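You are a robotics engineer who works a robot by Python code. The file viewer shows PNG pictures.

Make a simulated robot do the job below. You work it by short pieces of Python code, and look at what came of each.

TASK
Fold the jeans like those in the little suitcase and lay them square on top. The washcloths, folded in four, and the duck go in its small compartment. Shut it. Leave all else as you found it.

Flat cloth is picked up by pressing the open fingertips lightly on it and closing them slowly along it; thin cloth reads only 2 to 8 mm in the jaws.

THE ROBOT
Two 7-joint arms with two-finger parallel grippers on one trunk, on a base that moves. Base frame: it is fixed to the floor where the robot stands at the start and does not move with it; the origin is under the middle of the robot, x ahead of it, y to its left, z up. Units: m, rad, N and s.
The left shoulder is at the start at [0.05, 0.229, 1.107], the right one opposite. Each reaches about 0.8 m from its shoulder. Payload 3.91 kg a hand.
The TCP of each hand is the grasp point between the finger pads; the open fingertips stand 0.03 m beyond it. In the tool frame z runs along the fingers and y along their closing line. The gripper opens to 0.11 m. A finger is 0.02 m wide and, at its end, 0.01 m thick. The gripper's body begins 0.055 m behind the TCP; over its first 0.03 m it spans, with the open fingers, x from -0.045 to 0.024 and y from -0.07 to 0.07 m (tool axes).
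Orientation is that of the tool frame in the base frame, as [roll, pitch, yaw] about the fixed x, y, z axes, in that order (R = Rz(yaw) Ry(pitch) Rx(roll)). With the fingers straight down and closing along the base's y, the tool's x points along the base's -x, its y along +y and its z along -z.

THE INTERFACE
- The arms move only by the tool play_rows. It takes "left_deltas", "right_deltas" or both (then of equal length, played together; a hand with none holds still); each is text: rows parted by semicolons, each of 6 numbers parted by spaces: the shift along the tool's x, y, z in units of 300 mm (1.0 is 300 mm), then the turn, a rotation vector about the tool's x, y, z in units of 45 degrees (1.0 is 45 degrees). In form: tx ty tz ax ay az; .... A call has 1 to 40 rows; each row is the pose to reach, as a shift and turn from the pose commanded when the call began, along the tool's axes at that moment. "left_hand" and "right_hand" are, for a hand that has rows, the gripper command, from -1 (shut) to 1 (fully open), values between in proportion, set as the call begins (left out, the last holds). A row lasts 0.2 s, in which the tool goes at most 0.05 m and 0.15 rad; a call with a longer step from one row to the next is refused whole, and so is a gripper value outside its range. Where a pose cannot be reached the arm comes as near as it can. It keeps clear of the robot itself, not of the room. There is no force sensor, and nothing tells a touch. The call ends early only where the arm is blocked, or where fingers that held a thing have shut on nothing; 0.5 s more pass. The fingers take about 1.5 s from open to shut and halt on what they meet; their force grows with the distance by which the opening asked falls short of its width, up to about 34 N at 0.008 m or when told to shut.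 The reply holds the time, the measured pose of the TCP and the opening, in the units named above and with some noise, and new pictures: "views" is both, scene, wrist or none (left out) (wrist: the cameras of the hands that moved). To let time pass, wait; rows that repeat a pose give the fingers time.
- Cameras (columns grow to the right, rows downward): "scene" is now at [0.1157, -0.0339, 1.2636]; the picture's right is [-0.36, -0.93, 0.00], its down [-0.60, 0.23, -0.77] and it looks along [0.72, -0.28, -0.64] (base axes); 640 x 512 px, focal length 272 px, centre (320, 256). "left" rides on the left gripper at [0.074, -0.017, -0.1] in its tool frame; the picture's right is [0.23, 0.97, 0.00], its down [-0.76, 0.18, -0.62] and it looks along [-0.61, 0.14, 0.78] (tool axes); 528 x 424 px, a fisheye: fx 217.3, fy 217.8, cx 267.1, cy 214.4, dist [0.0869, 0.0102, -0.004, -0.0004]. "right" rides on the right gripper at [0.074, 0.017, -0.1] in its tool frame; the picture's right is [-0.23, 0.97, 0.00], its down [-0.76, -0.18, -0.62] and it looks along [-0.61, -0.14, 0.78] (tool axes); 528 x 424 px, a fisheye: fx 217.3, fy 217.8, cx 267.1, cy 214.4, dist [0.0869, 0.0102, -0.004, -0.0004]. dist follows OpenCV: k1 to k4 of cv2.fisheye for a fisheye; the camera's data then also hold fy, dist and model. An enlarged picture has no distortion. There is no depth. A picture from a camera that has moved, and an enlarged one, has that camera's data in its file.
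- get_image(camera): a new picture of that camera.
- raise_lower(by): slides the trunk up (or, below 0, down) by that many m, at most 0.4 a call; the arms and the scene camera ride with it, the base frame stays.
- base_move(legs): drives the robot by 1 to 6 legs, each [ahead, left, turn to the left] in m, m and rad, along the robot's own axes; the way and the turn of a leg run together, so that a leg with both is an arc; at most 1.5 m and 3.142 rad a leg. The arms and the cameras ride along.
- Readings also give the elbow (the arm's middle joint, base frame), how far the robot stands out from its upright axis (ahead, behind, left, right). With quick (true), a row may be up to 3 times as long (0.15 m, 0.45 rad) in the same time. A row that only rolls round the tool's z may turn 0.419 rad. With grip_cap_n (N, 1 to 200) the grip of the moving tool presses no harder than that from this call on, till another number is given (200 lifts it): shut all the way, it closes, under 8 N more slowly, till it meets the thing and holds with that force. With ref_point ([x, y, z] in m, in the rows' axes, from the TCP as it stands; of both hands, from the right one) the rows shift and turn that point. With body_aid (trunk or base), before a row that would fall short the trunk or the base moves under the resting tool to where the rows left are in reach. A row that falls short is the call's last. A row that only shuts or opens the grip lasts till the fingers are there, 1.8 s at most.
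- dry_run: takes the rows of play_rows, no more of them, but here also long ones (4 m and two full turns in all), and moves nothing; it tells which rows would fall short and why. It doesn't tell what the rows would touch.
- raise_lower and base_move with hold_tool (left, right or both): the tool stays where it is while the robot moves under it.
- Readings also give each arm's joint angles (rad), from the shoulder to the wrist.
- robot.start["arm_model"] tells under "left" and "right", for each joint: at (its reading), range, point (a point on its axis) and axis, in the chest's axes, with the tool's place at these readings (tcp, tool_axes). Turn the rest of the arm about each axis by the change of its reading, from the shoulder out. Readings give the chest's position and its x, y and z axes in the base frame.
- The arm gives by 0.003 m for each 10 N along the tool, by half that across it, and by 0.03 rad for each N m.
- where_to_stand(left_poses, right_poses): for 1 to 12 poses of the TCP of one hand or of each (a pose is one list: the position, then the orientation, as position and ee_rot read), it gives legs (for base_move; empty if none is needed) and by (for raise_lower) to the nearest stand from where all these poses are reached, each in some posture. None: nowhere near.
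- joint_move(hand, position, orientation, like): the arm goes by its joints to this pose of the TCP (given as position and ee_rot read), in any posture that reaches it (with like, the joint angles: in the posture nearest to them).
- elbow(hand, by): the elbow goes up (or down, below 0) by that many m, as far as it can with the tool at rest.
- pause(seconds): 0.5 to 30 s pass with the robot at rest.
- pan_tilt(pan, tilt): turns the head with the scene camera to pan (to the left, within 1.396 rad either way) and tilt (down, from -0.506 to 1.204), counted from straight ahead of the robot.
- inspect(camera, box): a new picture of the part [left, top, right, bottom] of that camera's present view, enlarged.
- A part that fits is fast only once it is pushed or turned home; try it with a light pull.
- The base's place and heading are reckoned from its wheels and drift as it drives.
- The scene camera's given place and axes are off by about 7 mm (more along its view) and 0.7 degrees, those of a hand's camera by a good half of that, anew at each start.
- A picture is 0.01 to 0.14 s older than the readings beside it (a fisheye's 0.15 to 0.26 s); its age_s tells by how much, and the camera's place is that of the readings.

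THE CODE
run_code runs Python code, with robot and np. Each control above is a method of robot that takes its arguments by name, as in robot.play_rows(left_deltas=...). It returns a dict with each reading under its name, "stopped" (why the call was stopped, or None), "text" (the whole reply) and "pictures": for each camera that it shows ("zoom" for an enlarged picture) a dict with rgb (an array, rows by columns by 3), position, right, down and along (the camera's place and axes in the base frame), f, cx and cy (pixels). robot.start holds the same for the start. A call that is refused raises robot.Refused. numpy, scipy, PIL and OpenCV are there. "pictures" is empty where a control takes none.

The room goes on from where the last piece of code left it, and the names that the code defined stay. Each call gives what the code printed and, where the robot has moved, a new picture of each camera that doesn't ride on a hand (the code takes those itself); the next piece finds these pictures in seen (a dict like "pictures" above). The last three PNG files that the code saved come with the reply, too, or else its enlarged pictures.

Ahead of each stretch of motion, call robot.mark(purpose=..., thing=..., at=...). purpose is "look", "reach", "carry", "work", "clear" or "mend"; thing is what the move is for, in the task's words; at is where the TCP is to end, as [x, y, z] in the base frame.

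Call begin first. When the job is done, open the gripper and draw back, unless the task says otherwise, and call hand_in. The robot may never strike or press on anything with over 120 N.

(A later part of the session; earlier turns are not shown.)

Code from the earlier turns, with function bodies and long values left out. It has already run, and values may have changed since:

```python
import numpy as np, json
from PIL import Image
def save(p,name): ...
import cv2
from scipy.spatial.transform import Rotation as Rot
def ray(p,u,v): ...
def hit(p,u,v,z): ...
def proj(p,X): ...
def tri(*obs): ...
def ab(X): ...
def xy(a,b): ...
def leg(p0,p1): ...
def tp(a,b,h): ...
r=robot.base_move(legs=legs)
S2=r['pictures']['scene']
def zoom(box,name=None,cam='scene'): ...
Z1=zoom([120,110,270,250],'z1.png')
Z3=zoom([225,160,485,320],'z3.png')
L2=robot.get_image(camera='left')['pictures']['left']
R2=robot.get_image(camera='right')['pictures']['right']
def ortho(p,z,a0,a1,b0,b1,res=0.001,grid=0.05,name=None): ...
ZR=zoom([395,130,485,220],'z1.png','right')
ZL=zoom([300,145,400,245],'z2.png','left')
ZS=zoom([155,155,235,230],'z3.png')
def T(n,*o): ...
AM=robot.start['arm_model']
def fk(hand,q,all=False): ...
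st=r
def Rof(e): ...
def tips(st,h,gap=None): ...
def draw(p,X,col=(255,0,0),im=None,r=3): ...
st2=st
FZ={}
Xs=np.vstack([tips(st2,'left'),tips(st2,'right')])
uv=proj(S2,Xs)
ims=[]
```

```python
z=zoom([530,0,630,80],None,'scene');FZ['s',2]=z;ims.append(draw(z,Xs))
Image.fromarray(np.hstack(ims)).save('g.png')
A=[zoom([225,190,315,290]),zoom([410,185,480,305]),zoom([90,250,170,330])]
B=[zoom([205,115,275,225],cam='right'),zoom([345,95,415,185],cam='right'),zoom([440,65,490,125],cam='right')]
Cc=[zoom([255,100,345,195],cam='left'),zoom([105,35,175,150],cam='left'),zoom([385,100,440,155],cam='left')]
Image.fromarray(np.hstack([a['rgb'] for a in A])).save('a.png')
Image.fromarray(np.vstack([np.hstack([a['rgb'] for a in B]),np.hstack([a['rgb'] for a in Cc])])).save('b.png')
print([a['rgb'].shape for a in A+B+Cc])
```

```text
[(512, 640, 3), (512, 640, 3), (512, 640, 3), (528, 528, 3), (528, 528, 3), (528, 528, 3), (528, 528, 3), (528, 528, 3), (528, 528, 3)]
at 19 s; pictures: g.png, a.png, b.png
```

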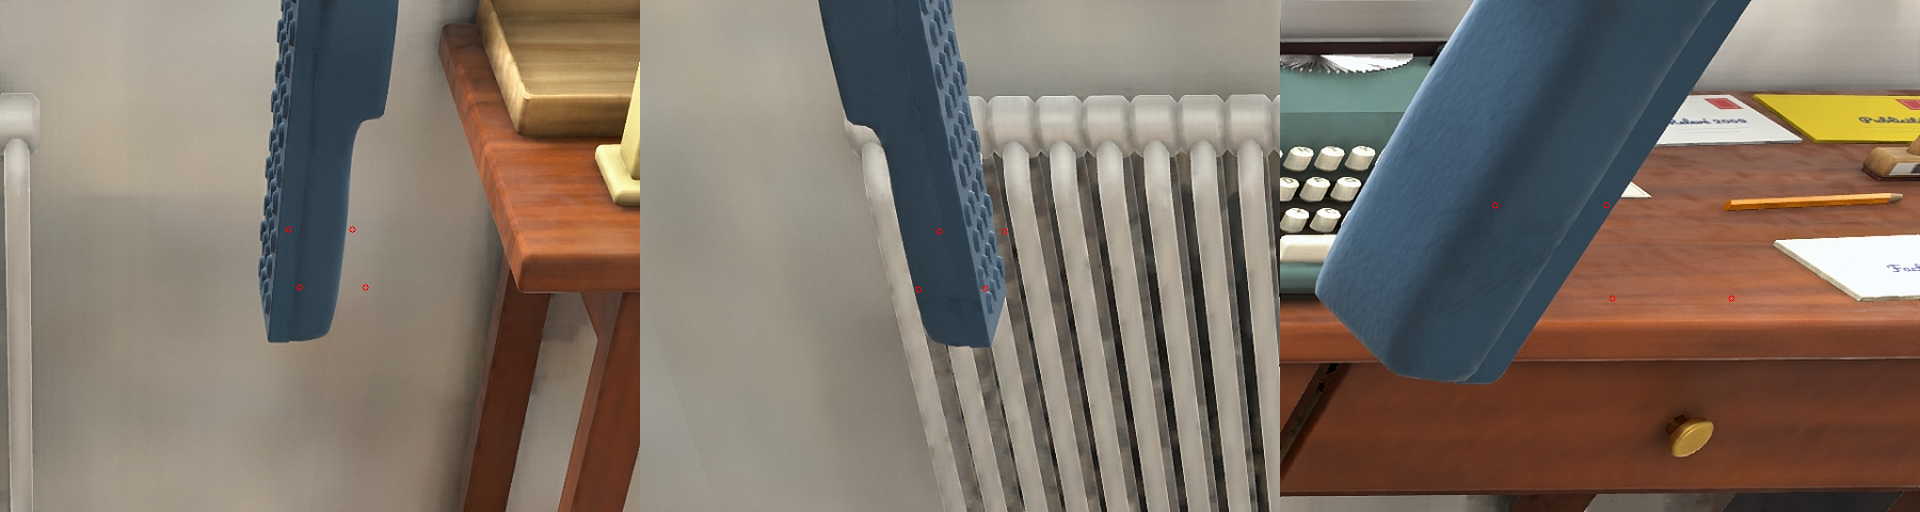

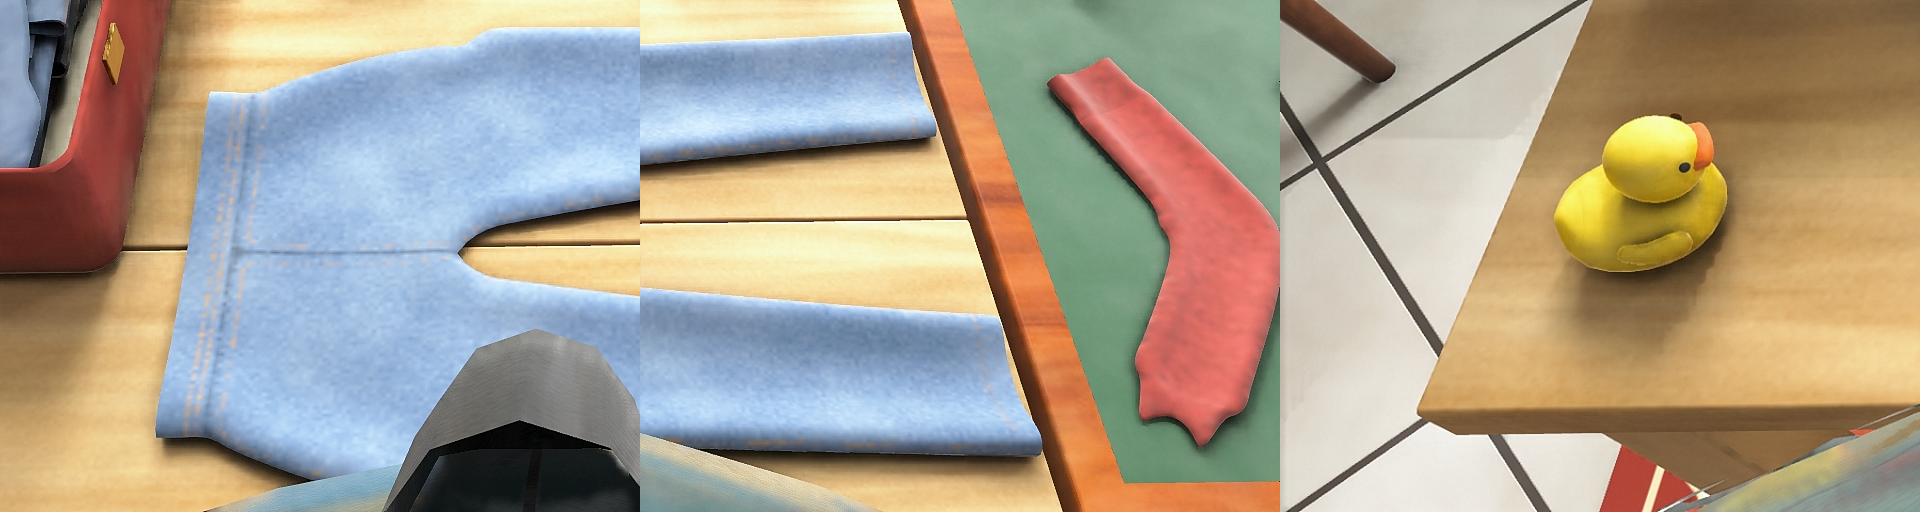

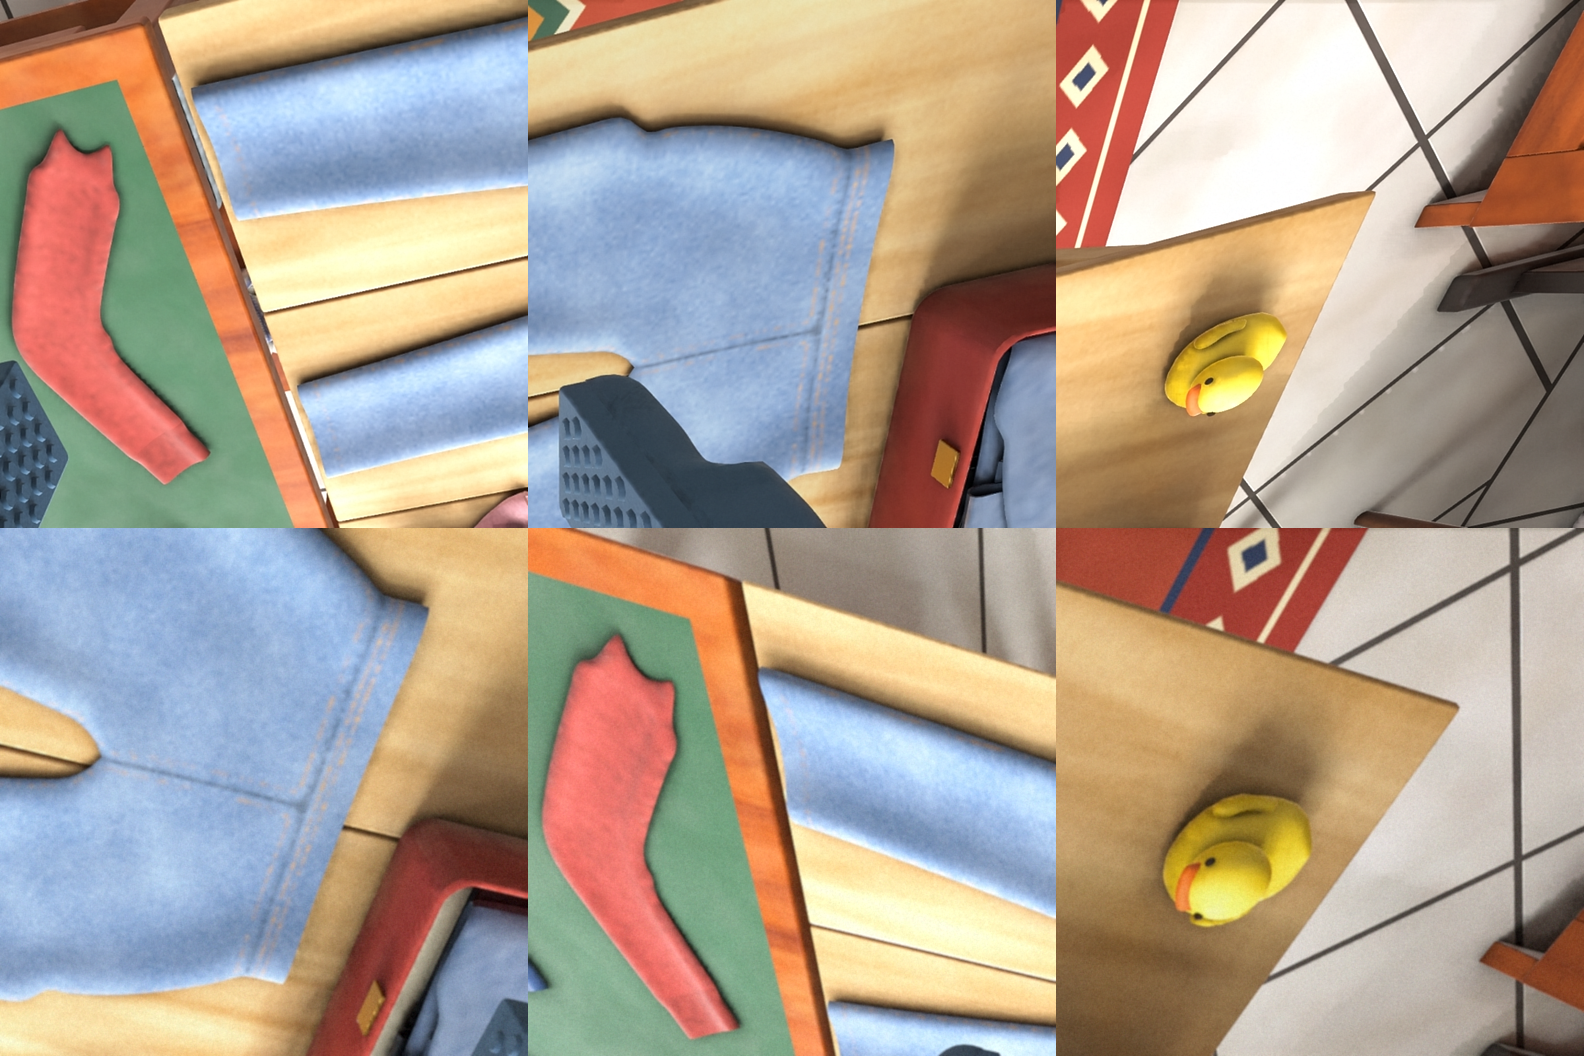

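```python
from scipy.optimize import least_squares
def camR(p): return np.array([p['right'],p['down'],p['along']]).T
def corr(p,parent,x):
    Rp=camR(parent);dR=Rp@Rot.from_rotvec(x[3:6]).as_matrix()@Rp.T
    q=dict(p);q['position']=np.array(p['position'])+Rp@x[:3]
    for k in('right','down','along'): q[k]=dR@np.array(p[k])
    return q
PAR=dict(s=S2,l=L2,r=R2)
OBS=[ # list of points: each list of (cam,pic,u,v)
 [('s',A[0],458,254),('r',B[1],634-528,369),('l',Cc[0],100,755-528)],
 [('s',A[0],238,252),('r',B[1],819-528,330),('l',Cc[0],303,805-528)],
 [('s',A[0],156,436),('r',B[1],893-528,141),('l',Cc[0],428,607-528)],
 [('s',A[0],210,92),('r',B[1],839-528,467),('l',Cc[0],284,983-528)],
 [('s',A[0],112,54),('r',B[1],945-528,464),('l',Cc[0],371,1008-528)],
 [('s',A[1],1203-640,446),('r',B[0],60,127),('l',Cc[1],617-528,633-528)],
 [('s',A[1],1126-640,483),('r',B[0],117,80),('l',Cc[1],690-528,619-528)],
 [('s',A[1],1047-640,84),('r',B[0],210,455),('l',Cc[1],740-528,1027-528)],
 [('s',A[1],1108-640,58),('r',B[0],165,484),('l',Cc[1],690-528,1038-528)],
 [('s',A[1],967-640,219),('r',B[0],265,313),('l',Cc[1],811-528,924-528)],
 [('s',A[2],1418-1280,411),('r',B[2],1375-1056,192),('l',Cc[2],1459-1056,708-528)],
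 [('s',A[2],1685-1280,167),('r',B[2],1209-1056,381),('l',Cc[2],1210-1056,862-528)],
 [('s',ZS,413,93),('r',ZR,134,396),('l',ZL,147,417)],
 [('s',Z1,90,309),('r',ZR,402,255),('l',ZL,476,333)],
]
FOBS=[('l','left',FZ['left',0],1,-1,270,148),('l','left',FZ['left',0],-1,-1,274,308),('l','left',FZ['left',1],1,1,271,151),('l','left',FZ['left',1],-1,1,196,284),
('r','right',FZ['right',0],1,-1,258,190),('r','right',FZ['right',0],-1,-1,328,314),('r','right',FZ['right',1],1,1,179,210),('r','right',FZ['right',1],-1,1,179,360),
('s','left',FZ['s',0],1,-1,268,342),('s','left',FZ['s',1],1,1,991-640,346),('s','left',FZ['s',1],-1,1,1005-640,292),('s','right',FZ['s',2],1,1,1497-1280,382)]
X0=np.array([tri(*[(p,u,v) for c,p,u,v in o])[0] for o in OBS])
def res(x,verbose=False):
    cal=dict(s=x[0:6],l=x[6:12],r=x[12:18]);he=dict(left=x[18:24],right=x[24:30]);g=x[30:33];X=x[33:].reshape(-1,3)
    def cam(c,p):
        q=corr(p,PAR[c],cal[c])
        if c!='s':
            h='left' if c=='l' else 'right';e=he[h];P=np.array(st2[h+'_position']);dR=Rot.from_rotvec(e[3:]).as_matrix()
            q['position']=P+dR@(q['position']-P)+e[:3]
            for k in('right','down','along'): q[k]=dR@q[k]
        return q
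    out=[]
    for o,Xi in zip(OBS,X):
        for c,p,u,v in o: out+=list((proj(cam(c,p),Xi)[0]-[u,v])/2.5)
    for c,h,p,sx,sy,u,v in FOBS:
        e=he[h];Xi=np.array(st2[h+'_position'])+e[:3]+Rot.from_rotvec(e[3:]).as_matrix()@Rof(st2[h+'_ee_rot'])@np.array([sx*(0.01+g[0]),sy*(0.055+g[1]),0.03+g[2]])
        out+=list((proj(cam(c,p),Xi)[0]-[u,v])/3)
    if verbose: print(np.round(out,1))
    out+=list(x[0:3]/0.006)+list(x[3:6]/0.009)
    for k in(6,12): out+=list(x[k:k+3]/0.003)+list(x[k+3:k+6]/0.005)
    for k in(18,24): out+=list(x[k:k+3]/0.0025)+list(x[k+3:k+6]/0.005)
    out+=list(g/0.0015)
    return np.array(out)
sol=least_squares(res,np.r_[np.zeros(33),X0.ravel()],loss='soft_l1',x_scale=0.001)
res(sol.x,True);x=sol.x
print(x[:30].reshape(-1,6),x[30:33]);print(np.array([ab(p) for p in x[33:].reshape(-1,3)]))
cov=np.linalg.inv(sol.jac.T@sol.jac);print(np.sqrt(np.diag(cov))[33:39])
CAL=dict(scene=x[0:6].copy(),left=x[6:12].copy(),right=x[12:18].copy())
```

```text
[ 0.3 -0.1  0.  -0.7  0.1  0.4 -0.2 -0.2 -0.1 -0.2 -0.2 -0.   0.4 -0.
  0.  -0.4  0.2  0.3  0.1  0.2  0.2  0.2 -0.1 -0.   0.4  0.3  0.4 -0.1
 -0.1  0.4 -0.2  0.2  0.   0.5 -0.1 -0.2 -0.3  0.  -0.1 -0.  -0.2  0.
  0.2 -0.2  0.  -0.6  0.1  0.4  0.1  0.   0.1  0.2  0.1 -0.1 -0.1  0.
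 -0.   0.2 -0.  -0.1 -0.   0.1 -0.2  0.5  0.3 -0.1 -0.   0.  -0.   0.2
  0.  -0.1 -0.3 -0.1 -0.3  0.4 -0.1 -0.6  0.2  0.2  0.3 -0.1 -0.1  0.2
  0.1 -0.   0.2  0.2 -0.2 -0.5 -0.   0.2  0.1 -0.  -0.1  0.4  0.   0.4
  0.  -1.4  0.1  0.3 -0.4 -0.1  0.2 -0.4 -0.   0. ]
[[ 0.0014  0.0024 -0.0166 -0.0036  0.0056  0.0044]
 [ 0.0013  0.0013  0.0097 -0.0006  0.0028 -0.0005]
 [ 0.0028 -0.002  -0.0007 -0.0018  0.0031 -0.0014]
 [ 0.0007 -0.0002 -0.0012 -0.0011 -0.0001  0.0014]
 [-0.0003  0.0011  0.0005  0.0042 -0.0001  0.0001]] [-0.0004  0.0007 -0.0003]
[[ 0.4277  0.2045  0.7801]
 [ 0.3079  0.2004  0.7857]
 [ 0.2829  0.0873  0.7838]
 [ 0.2782  0.3094  0.7927]
 [ 0.2415  0.2852  0.8483]
 [ 0.9462  0.0526  0.7851]
 [ 0.8987  0.0324  0.7777]
 [ 0.936   0.3392  0.7842]
 [ 0.9831  0.3595  0.7896]
 [ 0.8521  0.2216  0.7785]
 [-0.0304 -0.0166  0.7725]
 [ 0.0666  0.0632  0.8188]
 [ 0.1424  0.4373  0.831 ]
 [-0.0174  0.2864  0.867 ]]
[0.0035 0.0054 0.0098 0.0036 0.0064 0.01  ]
at 19 s; pictures: none, as the robot has not moved
```

```python
def pic(cam='scene',name=None):
    p=robot.get_image(camera=cam)['pictures'][cam];q=corr(p,p,CAL[cam]);q['raw']=p;q['cam']=cam
    if name: save(p,name)
    return q
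def zoom(box,name=None,cam='scene'):
    par=robot.get_image(camera=cam)['pictures'][cam]
    W,H=(640,512) if cam=='scene' else (528,424)
    box=[int(np.clip(box[0],0,W-8)),int(np.clip(box[1],0,H-8)),int(np.clip(box[2],8,W)),int(np.clip(box[3],8,H))]
    p=robot.inspect(camera=cam,box=box)['pictures']['zoom'];q=corr(p,par,CAL[cam]);q['raw']=p;q['par']=par;q['cam']=cam
    if name: save(p,name)
    return q
ZT=0.777
c0=np.r_[xy(-0.0304,-0.0166)]
S=pic();Zc=corr(Z3,S2,CAL['scene'])
e1=hit(Zc,604,427,ZT);e2=hit(Zc,471,11,ZT);e3=hit(Zc,58,14,ZT);print(ab(e1),ab(e2),ab(e3))
d=e1[:2]-c0;hd=np.arctan2(d[1],d[0]);C0=c0;U=np.array([np.cos(hd),np.sin(hd)]);V=np.array([-U[1],U[0]])
print(hd,ab(e1),ab(e2),ab(e3),ab(st2['chest position']),st2['robot x, y, heading'][2]-hd)
def W3(p): return np.r_[xy(p[0],p[1]),p[2]]
def mosaic(cam,z,a0,a1,b0,b1,res=0.001,tile=0.25,grid=0.05,name=None):
    # sharp top-down view from enlarged pictures
    base=pic(cam);Wd=int(round((a1-a0)/res));Hd=int(round((b1-b0)/res))
    A_,B_=np.meshgrid(a0+res*np.arange(Wd),b1-res*np.arange(Hd))
    X=np.concatenate([C0[None]+A_.reshape(-1,1)*U+B_.reshape(-1,1)*V,np.full((Wd*Hd,1),z)],1).reshape(Hd,Wd,3)
    def samp(p,Xs):
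        uv=np.nan_to_num(proj(p,Xs.reshape(-1,3)),nan=-10).reshape(*Xs.shape[:2],2).astype('float32')
        h,w=p['rgb'].shape[:2];ok=(uv[...,0]>=0)&(uv[...,0]<=w-1)&(uv[...,1]>=0)&(uv[...,1]<=h-1)
        return cv2.remap(np.array(p['rgb']).astype('uint8'),uv[...,0],uv[...,1],cv2.INTER_CUBIC),ok,uv
    im,ok0,uv0=samp(base,X);n=int(tile/res)
    for i in range(0,Hd,n):
        for j in range(0,Wd,n):
            k=ok0[i:i+n,j:j+n]
            if k.sum()<50: continue
            uv=uv0[i:i+n,j:j+n][k];lo=uv.min(0)-6;hi=uv.max(0)+6
            try: zp=zoom([lo[0],lo[1],hi[0],hi[1]],None,cam)
            except Exception as e: continue
            t,ok,_=samp(zp,X[i:i+n,j:j+n]);im[i:i+n,j:j+n][ok]=t[ok]
    raw=im.copy()
    if grid:
        ov=im.copy();As=np.arange(np.ceil(a0/grid-1e-6),np.floor(a1/grid)+1)*grid;Bs=np.arange(np.ceil(b0/grid-1e-6),np.floor(b1/grid)+1)*grid
        for a in As: x=int(round((a-a0)/res));cv2.line(ov,(x,0),(x,Hd),(0,0,0),1)
        for b in Bs: y=int(round((b1-b)/res));cv2.line(ov,(0,y),(Wd,y),(0,0,0),1)
        im=cv2.addWeighted(im,0.78,ov,0.22,0)
        for a in As: cv2.putText(im,'%.2f'%a,(int(round((a-a0)/res))+1,11),0,0.38,(255,0,255),1)
        for b in Bs: cv2.putText(im,'%.2f'%b,(0,int(round((b1-b)/res))-2),0,0.38,(255,0,255),1)
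    if name: Image.fromarray(im).save(name)
    return im,raw
mosaic('scene',ZT+0.005,-0.05,1.0,-0.05,0.7,name='o1.png');
mosaic('left',ZT+0.005,-0.05,1.0,-0.05,0.7,name='o2.png');
mosaic('right',ZT+0.005,-0.05,1.0,-0.05,0.7,name='o3.png');
```

```text
[0.8576 0.0029 0.777 ] [0.8477 0.6683 0.777 ] [0.2231 0.6526 0.777 ]
-0.6142298795490566 [ 0.8882 -0.      0.777 ] [0.8929 0.6655 0.777 ] [0.2681 0.6635 0.777 ] [ 0.518  -0.3346  1.2573] 1.5722298795490566
at 19 s; pictures: o1.png, o2.png, o3.png
```

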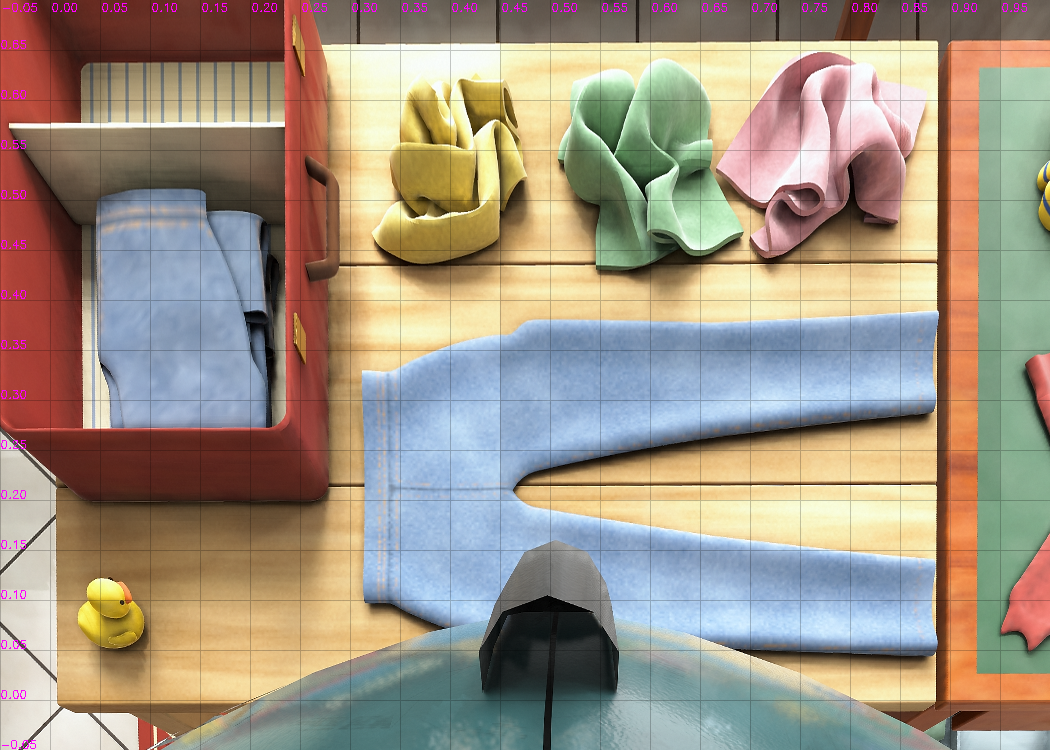

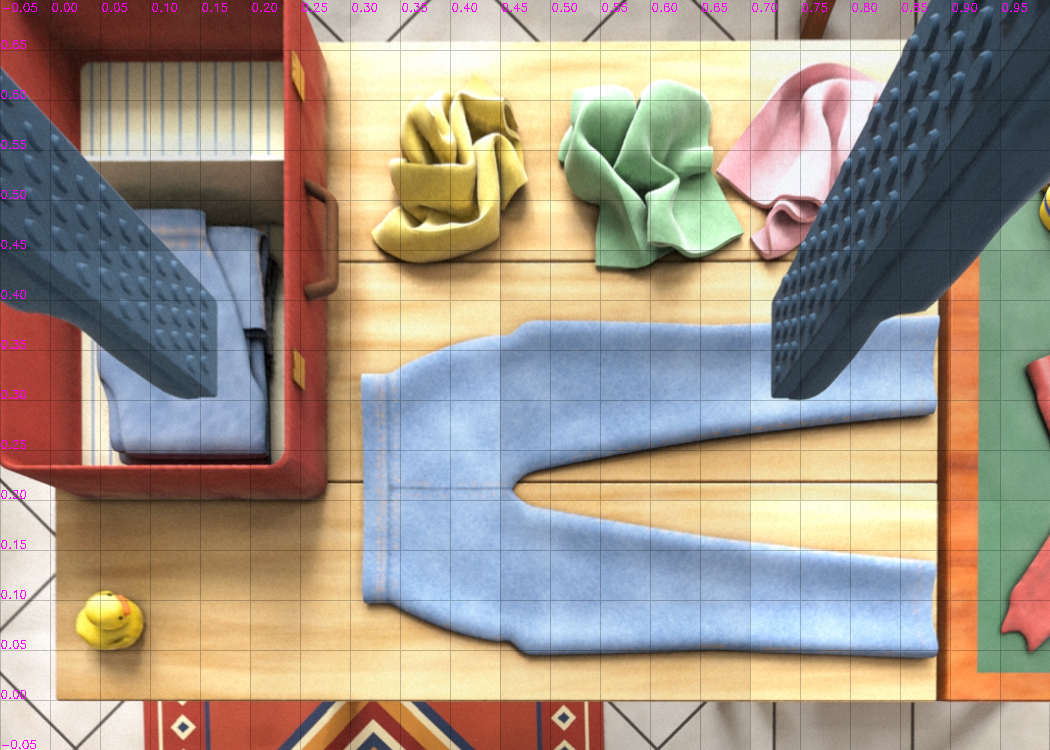

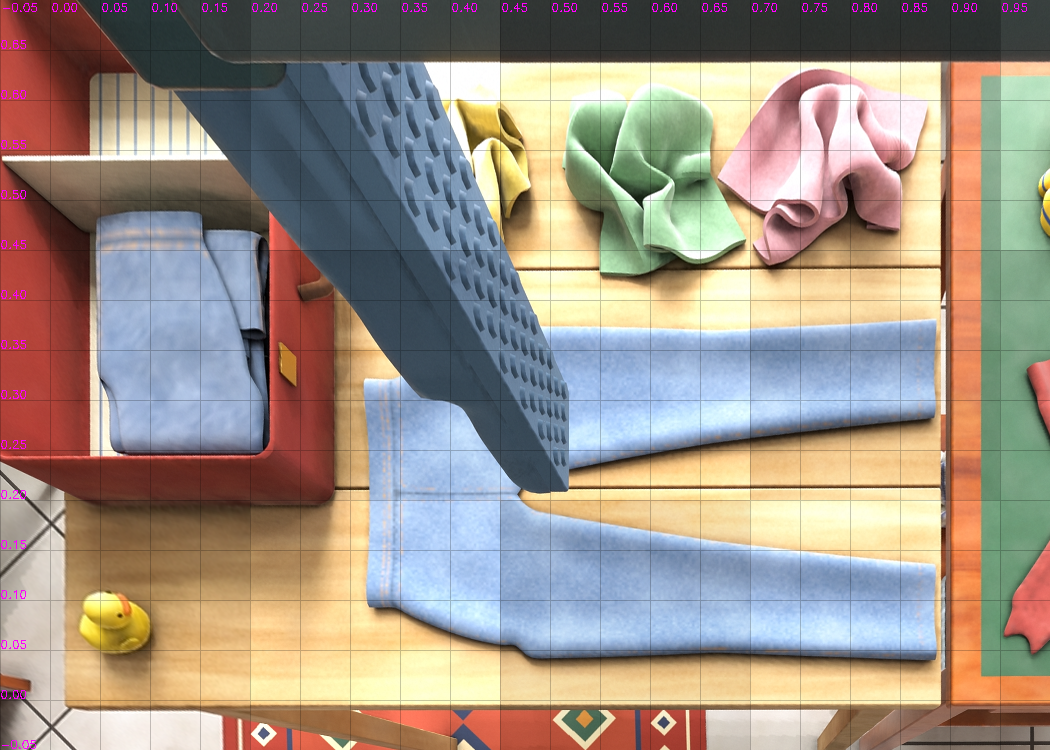

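```python
from scipy.spatial.transform import Slerp
from scipy.interpolate import PchipInterpolator
R0T=np.array([[0,-1,0],[-1,0,0],[0,0,-1.]]).T   # tool axes in the table frame, fingers down
def RT(): return Rot.from_euler('z',hd).as_matrix()
def ori(yaw=0,pitch=0,roll=0):
    # table frame. pitch>0: fingers point along tool -x (away from the camera side); roll about the tool's x
    return Rot.from_euler('z',yaw,degrees=True).as_matrix()@Rot.from_euler('x',pitch,degrees=True).as_matrix()@Rot.from_euler('y',roll,degrees=True).as_matrix()@R0T
def pose(a,b,h,yaw=0,pitch=0,roll=0):
    # fingertip centre at (a,b), h above the table
    return (np.array([a,b,h],float),ori(yaw,pitch,roll))
def toW(ps):
    p,R=ps;Rw=RT()@R;return W3([p[0],p[1],ZT+p[2]])-0.03*Rw[:,2],Rw
def toT(P,Rw):
    t=ab(P+0.03*Rw[:,2]);t[2]-=ZT;return t,RT().T@Rw
def ypr(R):
    return Rot.from_matrix(R@R0T.T).as_euler('ZXY',degrees=True)
def ik(hand,P,R,q0,iters=80,pref=None):
    m=AM[hand];lo=np.array(m['range'])[:,0]+0.04;hi=np.array(m['range'])[:,1]-0.04;q=np.clip(np.array(q0,float),lo,hi);mid=(lo+hi)/2
    for it in range(iters):
        p,Rt,pts,axs=fk(hand,q,True)
        e=np.r_[P-p,0.3*Rot.from_matrix(R@Rt.T).as_rotvec()]
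        if np.linalg.norm(e)<2e-4 and it>2: break
        J=np.vstack([np.cross(axs,p-pts).T,0.3*axs.T])
        w=np.clip(np.minimum(q-lo,hi-q)/0.25,0.02,1);g=J.T@e;w=np.where(np.sign(g)==np.sign(mid-q),1,w)
        Jw=J*w;Ji=(Jw.T@np.linalg.inv(Jw@J.T+1e-4*np.eye(6)))
        dq=Ji@e
        if it<iters-15:
            z=-0.05*((q-mid)/(hi-lo)*2)**5;dq+=z-Ji@(J@z)
        dq*=min(1,0.3/max(1e-9,np.abs(dq).max()));q=np.clip(q+dq,lo,hi)
    return q,np.linalg.norm(e)
def simpath(hand,poses,stand,q0,show=True):
    # stand=(a,b,chest z,turn deg)
    Rc=Rot.from_euler('z',90+(stand[3] if len(stand)>3 else 0),degrees=True).as_matrix();c=np.array([stand[0],stand[1],stand[2]-ZT]);q=q0;out=[]
    for p,R in poses:
        q,e=ik(hand,Rc.T@(p-0.03*R[:,2]-c),Rc.T@R,q);_,_,pts,_=fk(hand,q,True);out.append((q,e))
        if show: print(hand[0],p,ypr(R).round(0),'err %.4f'%e,q.round(2),'elb',(Rc@pts[3]+c).round(2))
    return out
ST=st2
def Q(h): return np.array(ST[h+'_joint angles'])
for stand in [(0.59,-0.20,1.2)]:
    simpath('left',[pose(0.385,0.335,0.15),pose(0.385,0.335,0),pose(0.385,0.21,0.12,0,15),pose(0.385,0.085,0.02,0,35)],stand,Q('left'))
    simpath('right',[pose(0.81,0.365,0.15),pose(0.81,0.365,0),pose(0.81,0.21,0.12,0,15),pose(0.81,0.06,0.02,0,35)],stand,Q('right'))
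```

```text
l [0.385 0.335 0.15 ] [-0.  0.  0.] err 0.0001 [ 1.72  0.61 -1.97  1.42 -1.4   1.28 -2.38] elb [0.2  0.11 0.45]
l [0.385 0.335 0.   ] [-0.  0.  0.] err 0.0000 [ 1.42  0.49 -2.02  1.2  -1.5   1.04 -2.42] elb [0.23 0.13 0.37]
l [0.385 0.21  0.12 ] [-0. 15.  0.] err 0.0000 [ 1.76  0.91 -2.13  2.18 -1.99  1.11 -1.75] elb [0.13 0.05 0.45]
l [0.385 0.085 0.02 ] [-0. 35.  0.] err 0.1089 [ 1.61  0.48 -2.53  2.47 -2.82  1.39 -0.59] elb [0.23 0.13 0.42]
r [0.81  0.365 0.15 ] [-0.  0.  0.] err 0.0000 [ 1.78  0.52 -2.14  1.25 -1.23  1.21 -2.52] elb [0.96 0.12 0.47]
r [0.81  0.365 0.   ] [-0.  0.  0.] err 0.0001 [ 1.45  0.41 -2.14  1.01 -1.31  1.   -2.59] elb [0.93 0.14 0.38]
r [0.81 0.21 0.12] [-0. 15.  0.] err 0.0001 [ 1.94  0.87 -2.35  2.18 -1.95  0.97 -1.74] elb [1.05 0.05 0.49]
r [0.81 0.06 0.02] [-0. 35.  0.] err 0.1094 [ 1.58  0.51 -2.53  2.47 -2.82  1.45 -0.55] elb [0.96 0.13 0.41]
at 19 s; pictures: none, as the robot has not moved
```

```python
for stand in [(0.59,-0.22,1.25),(0.59,-0.25,1.2),(0.59,-0.25,1.15)]:
  for pe in (0,15,30):
    print(stand,pe)
    o=simpath('right',[pose(0.81,0.365,0.15,0,0),pose(0.81,0.365,0,0,0),pose(0.81,0.21,0.12,0,pe/2),pose(0.81,0.13,0.08,0,pe*0.8),pose(0.81,0.06,0.02,0,pe)],stand,Q('right'),False)
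    print([round(e,3) for q,e in o],o[1][0].round(2),o[-1][0].round(2))
rng=np.random.default_rng(0)
def allik(hand,ps,stand,n=30):
    m=AM[hand];rg=np.array(m['range']);S_=[]
    for i in range(n):
        q,e=simpath(hand,[ps],stand,rng.uniform(rg[:,0],rg[:,1]),False)[0]
        if e<1e-3: S_.append(q)
    return np.array(S_)
print(allik('right',pose(0.81,0.06,0.02,0,30),(0.59,-0.22,1.25),20).round(2))
print(allik('right',pose(0.81,0.365,0.0,0,0),(0.59,-0.22,1.2),20).round(2))
```

```text
(0.59, -0.22, 1.25) 0
[np.float64(0.0), np.float64(0.0), np.float64(0.0), np.float64(0.0), np.float64(0.0)] [ 1.28  0.26 -2.07  0.64 -1.27  1.01 -2.78] [ 1.44  0.84 -2.36  2.14 -2.23  0.92 -1.58]
(0.59, -0.22, 1.25) 15
[np.float64(0.0), np.float64(0.0), np.float64(0.0), np.float64(0.0), np.float64(0.0)] [ 1.28  0.26 -2.07  0.64 -1.27  1.01 -2.78] [ 1.31  0.91 -2.36  2.26 -2.75  1.06 -1.29]
(0.59, -0.22, 1.25) 30
[np.float64(0.0), np.float64(0.0), np.float64(0.0), np.float64(0.0), np.float64(0.105)] [ 1.28  0.26 -2.07  0.64 -1.27  1.01 -2.78] [ 1.3   0.76 -2.53  2.34 -2.82  1.33 -0.9 ]
(0.59, -0.25, 1.2) 0
[np.float64(0.0), np.float64(0.0), np.float64(0.0), np.float64(0.0), np.float64(0.0)] [ 1.34  0.21 -2.03  0.51 -1.22  1.12 -2.87] [ 1.61  0.88 -2.34  2.18 -2.03  0.97 -1.7 ]
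(0.59, -0.25, 1.2) 15
[np.float64(0.0), np.float64(0.0), np.float64(0.0), np.float64(0.0), np.float64(0.0)] [ 1.34  0.21 -2.03  0.51 -1.22  1.12 -2.87] [ 1.52  0.94 -2.37  2.33 -2.54  1.05 -1.39]
(0.59, -0.25, 1.2) 30
[np.float64(0.0), np.float64(0.0), np.float64(0.0), np.float64(0.0), np.float64(0.062)] [ 1.34  0.21 -2.03  0.51 -1.22  1.12 -2.87] [ 1.48  0.86 -2.52  2.4  -2.82  1.22 -1.06]
(0.59, -0.25, 1.15) 0
[np.float64(0.0), np.float64(0.0), np.float64(0.0), np.float64(0.0), np.float64(0.0)] [ 1.47  0.3  -2.08  0.72 -1.21  1.16 -2.77] [ 1.76  0.93 -2.33  2.28 -1.9   1.04 -1.75]
(0.59, -0.25, 1.15) 15
[np.float64(0.0), np.float64(0.0), np.float64(0.0), np.float64(0.0), np.float64(0.0)] [ 1.47  0.3  -2.08  0.72 -1.21  1.16 -2.77] [ 1.7   0.99 -2.38  2.44 -2.39  1.1  -1.45]
(0.59, -0.25, 1.15) 30
[np.float64(0.0), np.float64(0.0), np.float64(0.0), np.float64(0.0), np.float64(0.036)] [ 1.47  0.3  -2.08  0.72 -1.21  1.16 -2.77] [ 1.53  1.01 -2.4   2.47 -2.82  1.26 -1.23]
[[ 1.15  0.9  -2.4   2.29 -0.07 -1.25  2.07]
 [-0.59  0.51 -0.32  2.29 -0.09 -1.12  0.63]
 [-0.67 -0.28  0.11  2.29 -0.   -1.08 -0.3 ]
 [ 1.17  0.89 -2.42  2.29 -0.07 -1.25  2.08]]
[[ 1.52 -0.3   2.41  0.85  0.96  0.92  2.78]
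 [ 1.51 -0.31  2.41  0.85  0.96  0.93  2.78]
 [ 1.52 -0.3   2.41  0.85  0.96  0.92  2.78]
 [ 1.44  0.33 -2.18  0.85  1.94 -1.01  0.45]]
at 19 s; pictures: none, as the robot has not moved
```

```python
stand=(0.59,-0.21,1.2)
for h,a in (('right',0.81),('left',0.385)):
  for q0 in ([0.3,0.2,-0.3,1.3,0.2,-1.4,0.2],[0.7,0.6,-1.0,1.4,0.8,-1.3,0.6],[1.2,0.7,-1.6,1.4,1.4,-1.3,0.8]):
    simpath(h,[pose(a,0.35,0.1),pose(a,0.35,0),pose(a,0.21,0.12,0,15),pose(a,0.13,0.08,0,28),pose(a,0.06,0.02,0,35)],stand,q0);print()
```

```text
r [0.81 0.35 0.1 ] [-0.  0.  0.] err 0.0000 [ 0.81  0.23 -0.37  1.24  0.45 -1.94  0.28] elb [0.88 0.07 0.23]
r [0.81 0.35 0.  ] [-0.  0.  0.] err 0.0000 [ 0.7   0.13 -0.26  1.04  0.27 -1.7   0.16] elb [0.85 0.05 0.2 ]
r [0.81 0.21 0.12] [-0. 15.  0.] err 0.0000 [ 0.39  0.6  -0.45  2.15  0.64 -1.92  0.7 ] elb [ 0.99 -0.04  0.19]
r [0.81 0.13 0.08] [-0. 28.  0.] err 0.0000 [-0.01  0.88 -0.57  2.47  0.32 -1.54  0.95] elb [ 1.05 -0.14  0.22]
r [0.81 0.06 0.02] [-0. 35.  0.] err 0.0000 [-0.41  0.95 -0.68  2.46 -0.22 -1.21  1.17] elb [ 1.06 -0.22  0.24]

r [0.81 0.35 0.1 ] [-0.  0.  0.] err 0.0001 [ 1.03  0.49 -0.94  1.24  1.01 -1.71  0.55] elb [0.95 0.09 0.29]
r [0.81 0.35 0.  ] [-0.  0.  0.] err 0.0000 [ 0.93  0.43 -1.01  1.04  0.95 -1.48  0.48] elb [0.93 0.08 0.26]
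r [0.81 0.21 0.12] [-0. 15.  0.] err 0.0000 [ 0.73  0.91 -0.91  2.15  0.91 -1.64  0.99] elb [ 1.05 -0.02  0.28]
r [0.81 0.13 0.08] [-0. 28.  0.] err 0.0000 [ 0.4   1.1  -1.03  2.47  0.39 -1.42  1.25] elb [ 1.09 -0.09  0.28]
r [0.81 0.06 0.02] [-0. 35.  0.] err 0.0000 [ 0.07  1.13 -1.22  2.46 -0.23 -1.28  1.49] elb [ 1.09 -0.14  0.27]

r [0.81 0.35 0.1 ] [-0.  0.  0.] err 0.0000 [ 1.36  0.59 -1.55  1.24  1.43 -1.42  0.65] elb [0.97 0.1  0.37]
r [0.81 0.35 0.  ] [-0.  0.  0.] err 0.0000 [ 1.2   0.5  -1.59  1.04  1.38 -1.24  0.58] elb [0.95 0.1  0.32]
r [0.81 0.21 0.12] [-0. 15.  0.] err 0.0000 [ 1.32  1.02 -1.6   2.15  1.08 -1.33  1.19] elb [1.07 0.01 0.38]
r [0.81 0.13 0.08] [-0. 28.  0.] err 0.0000 [ 1.08  1.15 -1.76  2.47  0.43 -1.3   1.54] elb [ 1.09 -0.03  0.35]
r [0.81 0.06 0.02] [-0. 35.  0.] err 0.0000 [ 0.74  1.13 -1.94  2.46 -0.21 -1.34  1.78] elb [ 1.09 -0.06  0.31]

l [0.385 0.35  0.1  ] [-0.  0.  0.] err 0.0000 [ 0.81  0.2  -0.38  1.23  0.44 -1.95  0.3 ] elb [0.31 0.07 0.23]
l [0.385 0.35  0.   ] [-0.  0.  0.] err 0.0000 [ 0.73  0.18 -0.43  1.04  0.41 -1.68  0.27] elb [0.31 0.06 0.21]
l [0.385 0.21  0.12 ] [-0. 15.  0.] err 0.0001 [ 0.42  0.57 -0.5   2.15  0.62 -1.93  0.74] elb [ 0.2  -0.04  0.19]
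l [0.385 0.13  0.08 ] [-0. 28.  0.] err 0.0000 [-0.02  0.76 -0.55  2.47  0.26 -1.61  0.89] elb [ 0.15 -0.15  0.19]
l [0.385 0.06  0.02 ] [-0. 35.  0.] err 0.0000 [-0.43  0.85 -0.66  2.46 -0.25 -1.25  1.09] elb [ 0.14 -0.23  0.22]

l [0.385 0.35  0.1  ] [-0.  0.  0.] err 0.0001 [ 1.03  0.46 -0.95  1.23  1.   -1.72  0.58] elb [0.24 0.09 0.29]
l [0.385 0.35  0.   ] [-0.  0.  0.] err 0.0000 [ 0.93  0.4  -1.01  1.04  0.94 -1.49  0.5 ] elb [0.26 0.08 0.26]
l [0.385 0.21  0.12 ] [-0. 15.  0.] err 0.0000 [ 0.74  0.86 -0.93  2.15  0.89 -1.67  1.02] elb [ 0.14 -0.01  0.27]
l [0.385 0.13  0.08 ] [-0. 28.  0.] err 0.0000 [ 0.43  1.03 -1.07  2.47  0.37 -1.48  1.27] elb [ 0.1  -0.08  0.27]
l [0.385 0.06  0.02 ] [-0. 35.  0.] err 0.0000 [ 0.12  1.07 -1.27  2.46 -0.23 -1.34  1.48] elb [ 0.1  -0.13  0.26]

l [0.385 0.35  0.1  ] [-0.  0.  0.] err 0.0000 [ 1.36  0.56 -1.55  1.23  1.43 -1.43  0.68] elb [0.21 0.11 0.37]
l [0.385 0.35  0.   ] [-0.  0.  0.] err 0.0000 [ 1.2   0.47 -1.59  1.04  1.37 -1.25  0.61] elb [0.24 0.11 0.32]
l [0.385 0.21  0.12 ] [-0. 15.  0.] err 0.0000 [ 1.32  0.97 -1.61  2.15  1.07 -1.35  1.24] elb [0.12 0.03 0.38]
l [0.385 0.13  0.08 ] [-0. 28.  0.] err 0.0000 [ 1.09  1.08 -1.78  2.47  0.43 -1.35  1.58] elb [ 0.1  -0.02  0.34]
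l [0.385 0.06  0.02 ] [-0. 35.  0.] err 0.0001 [ 0.77  1.05 -1.97  2.46 -0.19 -1.41  1.8 ] elb [ 0.1  -0.05  0.3 ]
at 19 s; pictures: none, as the robot has not moved
```

```python
CMD={};GR={'left':1.0,'right':1.0}
def meas(h): return np.array(ST[h+'_position']),Rof(ST[h+'_ee_rot'])
def sync(h=None):
    for k in ([h] if h else ['left','right']): CMD[k]=meas(k)
def upd(r):
    global ST;ST=r
    if r['stopped']: print('STOPPED:',r['stopped'])
    return r
def where(hs=('left','right')):
    for h in hs:
        p,R=toT(*meas(h));pc,Rc=toT(*CMD[h])
        print(h,'tip',p,'ypr',ypr(R).round(1),'gap %.4f'%ST[h+'_finger_gap'],'| off cmd mm',((p-pc)*1000).round(1),'rot',np.degrees(Rot.from_matrix(R@Rc.T).as_rotvec()).round(1),'q',Q(h).round(2))
    print('chest',ab(ST['chest position']),'turn %.1f'%np.degrees(ST['robot x, y, heading'][2]-hd-np.pi/2),'t',ST['time_s'])
def drive(a,b,turn=0,**k):
    cur=np.array(ST['robot x, y, heading']);return upd(robot.base_move(legs=[leg(cur,tp(a,b,np.pi/2+np.radians(turn)))],**k))
def jmove(h,ps,like=None):
    P,R=toW(ps);kw={} if like is None else dict(like=[float(x) for x in like])
    r=upd(robot.joint_move(hand=h,position=[float(x) for x in P],orientation=[float(x) for x in Rot.from_matrix(R).as_euler('xyz')],**kw));CMD[h]=(P,R);return r
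def mark(purpose,thing,ps): robot.mark(purpose=purpose,thing=thing,at=[round(float(x),3) for x in toW(ps)[0]])
mark('reach','jeans',pose(0.385,0.335,0.0))
drive(0.59,-0.21)
upd(robot.raise_lower(by=-0.055));sync();where()
for h,a,b in (('right',0.81,0.35),('left',0.385,0.32)):
    q1=simpath(h,[pose(a,b,0.11)],(0.59,-0.21,1.2),[1.1,0.6,-1.3,1.3,1.2,-1.5,0.6],False)[0][0];print(q1)
    for t in np.linspace(0,1,7):
        P,R=fk(h,Q(h)*(1-t)+q1*t);print(P.round(2),R[:,2].round(2))
```

```text
left tip [0.5711 0.2038 0.4398] ypr [-0.2  0.2 -0. ] gap 0.1100 | off cmd mm [0. 0. 0.] rot [0. 0. 0.] q [ 2.22  0.25 -1.68  1.45 -0.96  1.7  -1.94]
right tip [0.7933 0.0743 0.4943] ypr [-0.3 -0.4 -0. ] gap 0.1100 | off cmd mm [0. 0. 0.] rot [0. 0. 0.] q [ 2.74  0.86 -1.93  1.95 -0.68  1.83 -2.07]
chest [ 0.5859 -0.2122  1.2026] turn -0.4 t 22.1
[ 1.2115  0.5718 -1.2562  1.2482  1.2503 -1.5801  0.6273]
[ 0.29 -0.21  0.1 ] [-0.01  0.   -1.  ]
[ 0.32 -0.07  0.13] [-0.14  0.67 -0.73]
[ 0.41 -0.01  0.2 ] [ 0.    0.99 -0.14]
[ 0.56 -0.04  0.21] [0.49 0.84 0.22]
[ 0.69 -0.12  0.09] [ 0.9   0.43 -0.03]
[ 0.69 -0.19 -0.12] [ 0.74  0.09 -0.66]
[ 0.56 -0.22 -0.28] [ 0.  0. -1.]
[ 1.1809  0.62   -1.2578  1.4155  1.2478 -1.5967  0.7414]
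[0.42 0.02 0.04] [ 0.  0. -1.]
[ 0.41 -0.08  0.06] [-0.22 -0.67 -0.71]
[ 0.48 -0.12  0.12] [-0.05 -0.99 -0.12]
[ 0.6  -0.06  0.13] [ 0.48 -0.86  0.17]
[0.69 0.04 0.01] [ 0.87 -0.48 -0.13]
[ 0.66  0.14 -0.16] [ 0.69 -0.15 -0.71]
[ 0.53  0.21 -0.28] [ 0. -0. -1.]
at 22 s; pictures: scene
```

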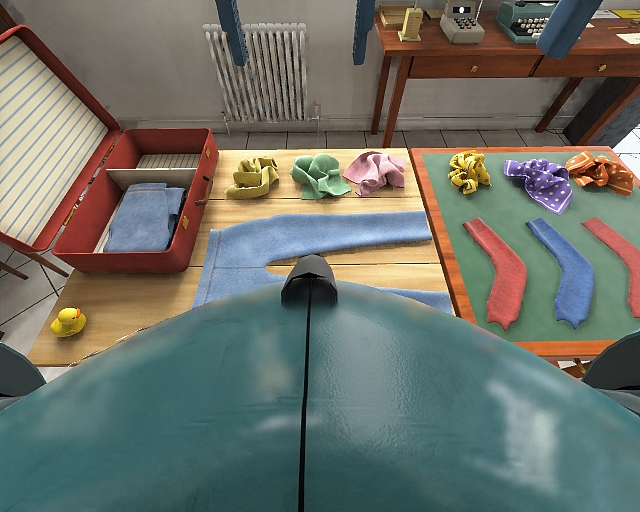

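```python
M1=mosaic('scene',ZT+0.003,-0.05,1.0,-0.05,0.7,name='o1.png');
M2=mosaic('left',ZT+0.003,-0.05,1.0,-0.05,0.7,name='o2.png');
M3=mosaic('right',ZT+0.003,-0.05,1.0,-0.05,0.7,name='o3.png');
```

```text
at 22 s; pictures: o1.png, o2.png, o3.png
```

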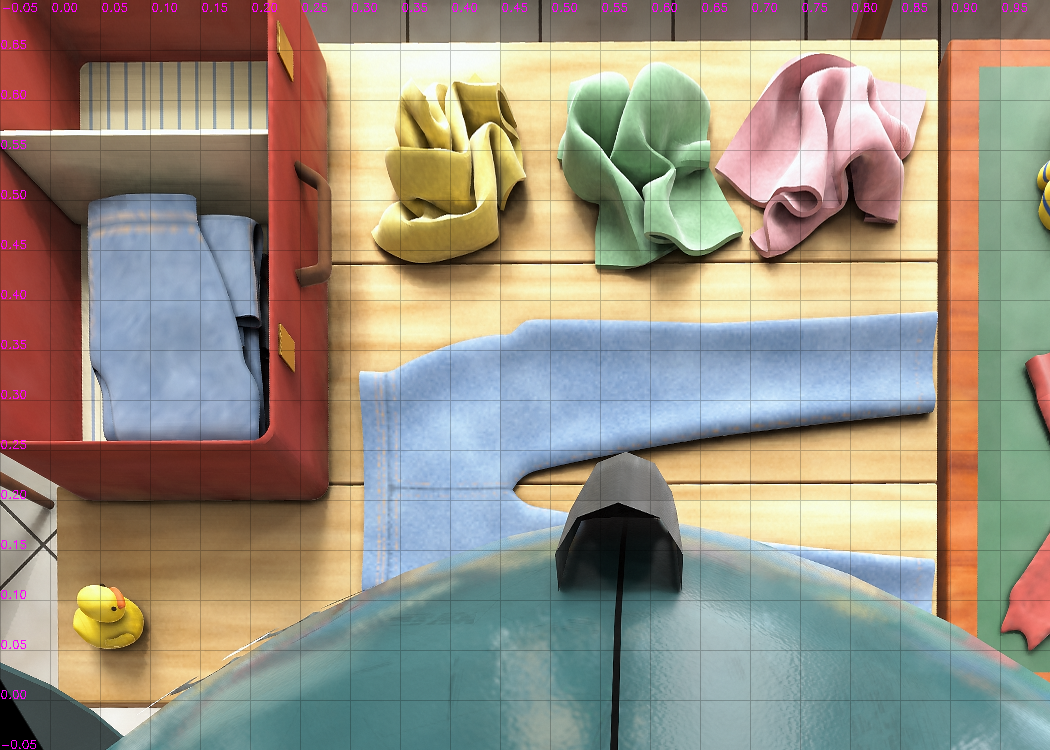

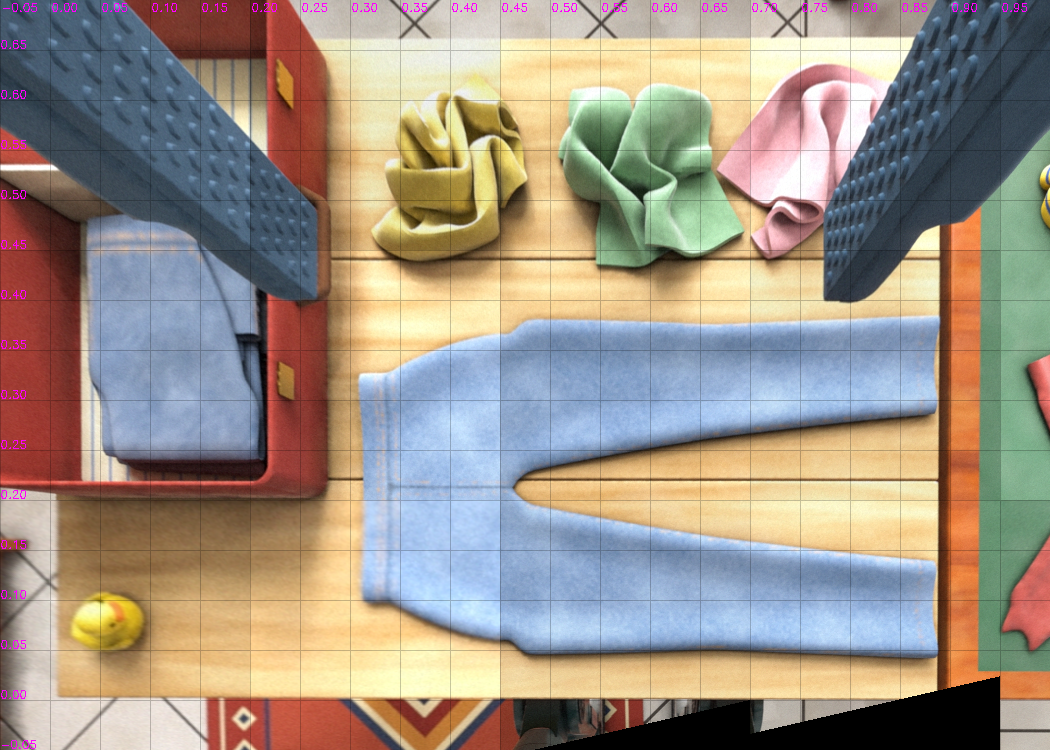

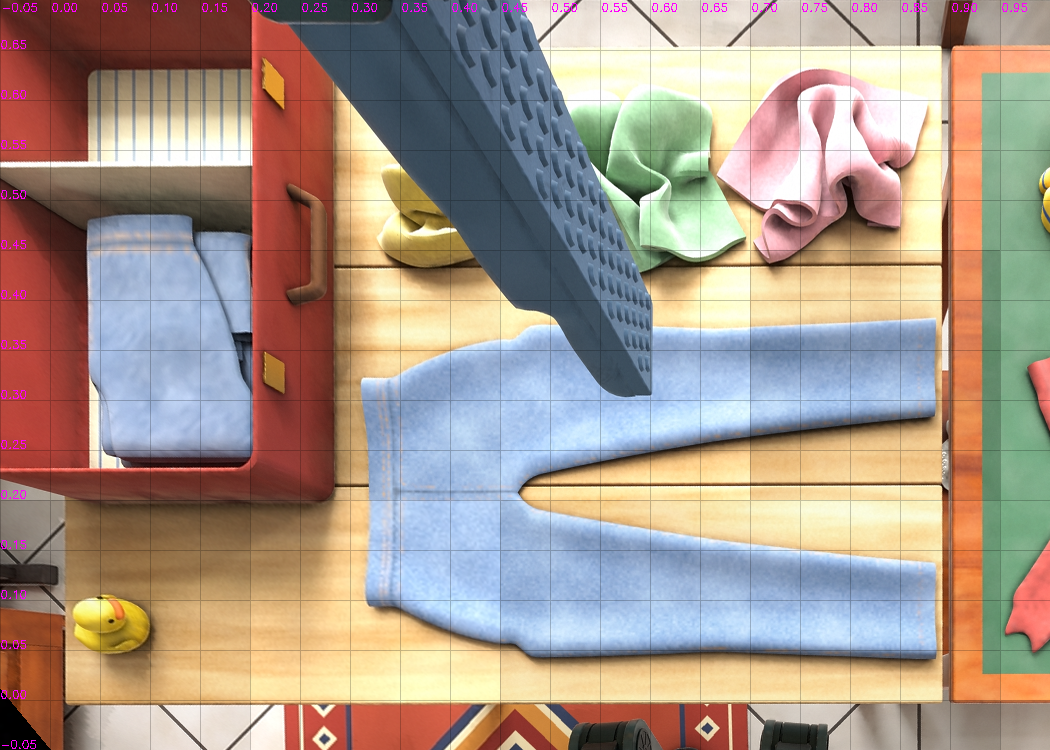

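```python
mark('reach','jeans',pose(0.385,0.33,0.0))
jmove('left',pose(0.385,0.33,0.10),like=[1.18,0.62,-1.26,1.41,1.25,-1.6,0.74])
mark('reach','jeans',pose(0.81,0.36,0.0))
jmove('right',pose(0.81,0.36,0.10),like=[1.21,0.57,-1.26,1.25,1.25,-1.58,0.63])
where()
M4=mosaic('left',ZT,0.2,0.65,0.0,0.5,res=0.0006,name='o2.png');
M5=mosaic('right',ZT,0.55,1.0,0.0,0.5,res=0.0006,name='o3.png');
```

```text
left tip [0.385  0.3303 0.1002] ypr [ 0.1  0.2 -0. ] gap 0.1100 | off cmd mm [-0.   0.3  0.2] rot [ 0.2 -0.   0.1] q [ 1.16  0.58 -1.24  1.34  1.22 -1.58  0.71]
right tip [0.8099 0.3596 0.1005] ypr [0.1 0.2 0. ] gap 0.1100 | off cmd mm [-0.1 -0.4  0.5] rot [0.2 0.  0.1] q [ 1.17  0.52 -1.19  1.16  1.18 -1.58  0.56]
chest [ 0.586  -0.212   1.2026] turn -0.4 t 32.8
at 33 s; pictures: scene, o2.png, o3.png
```

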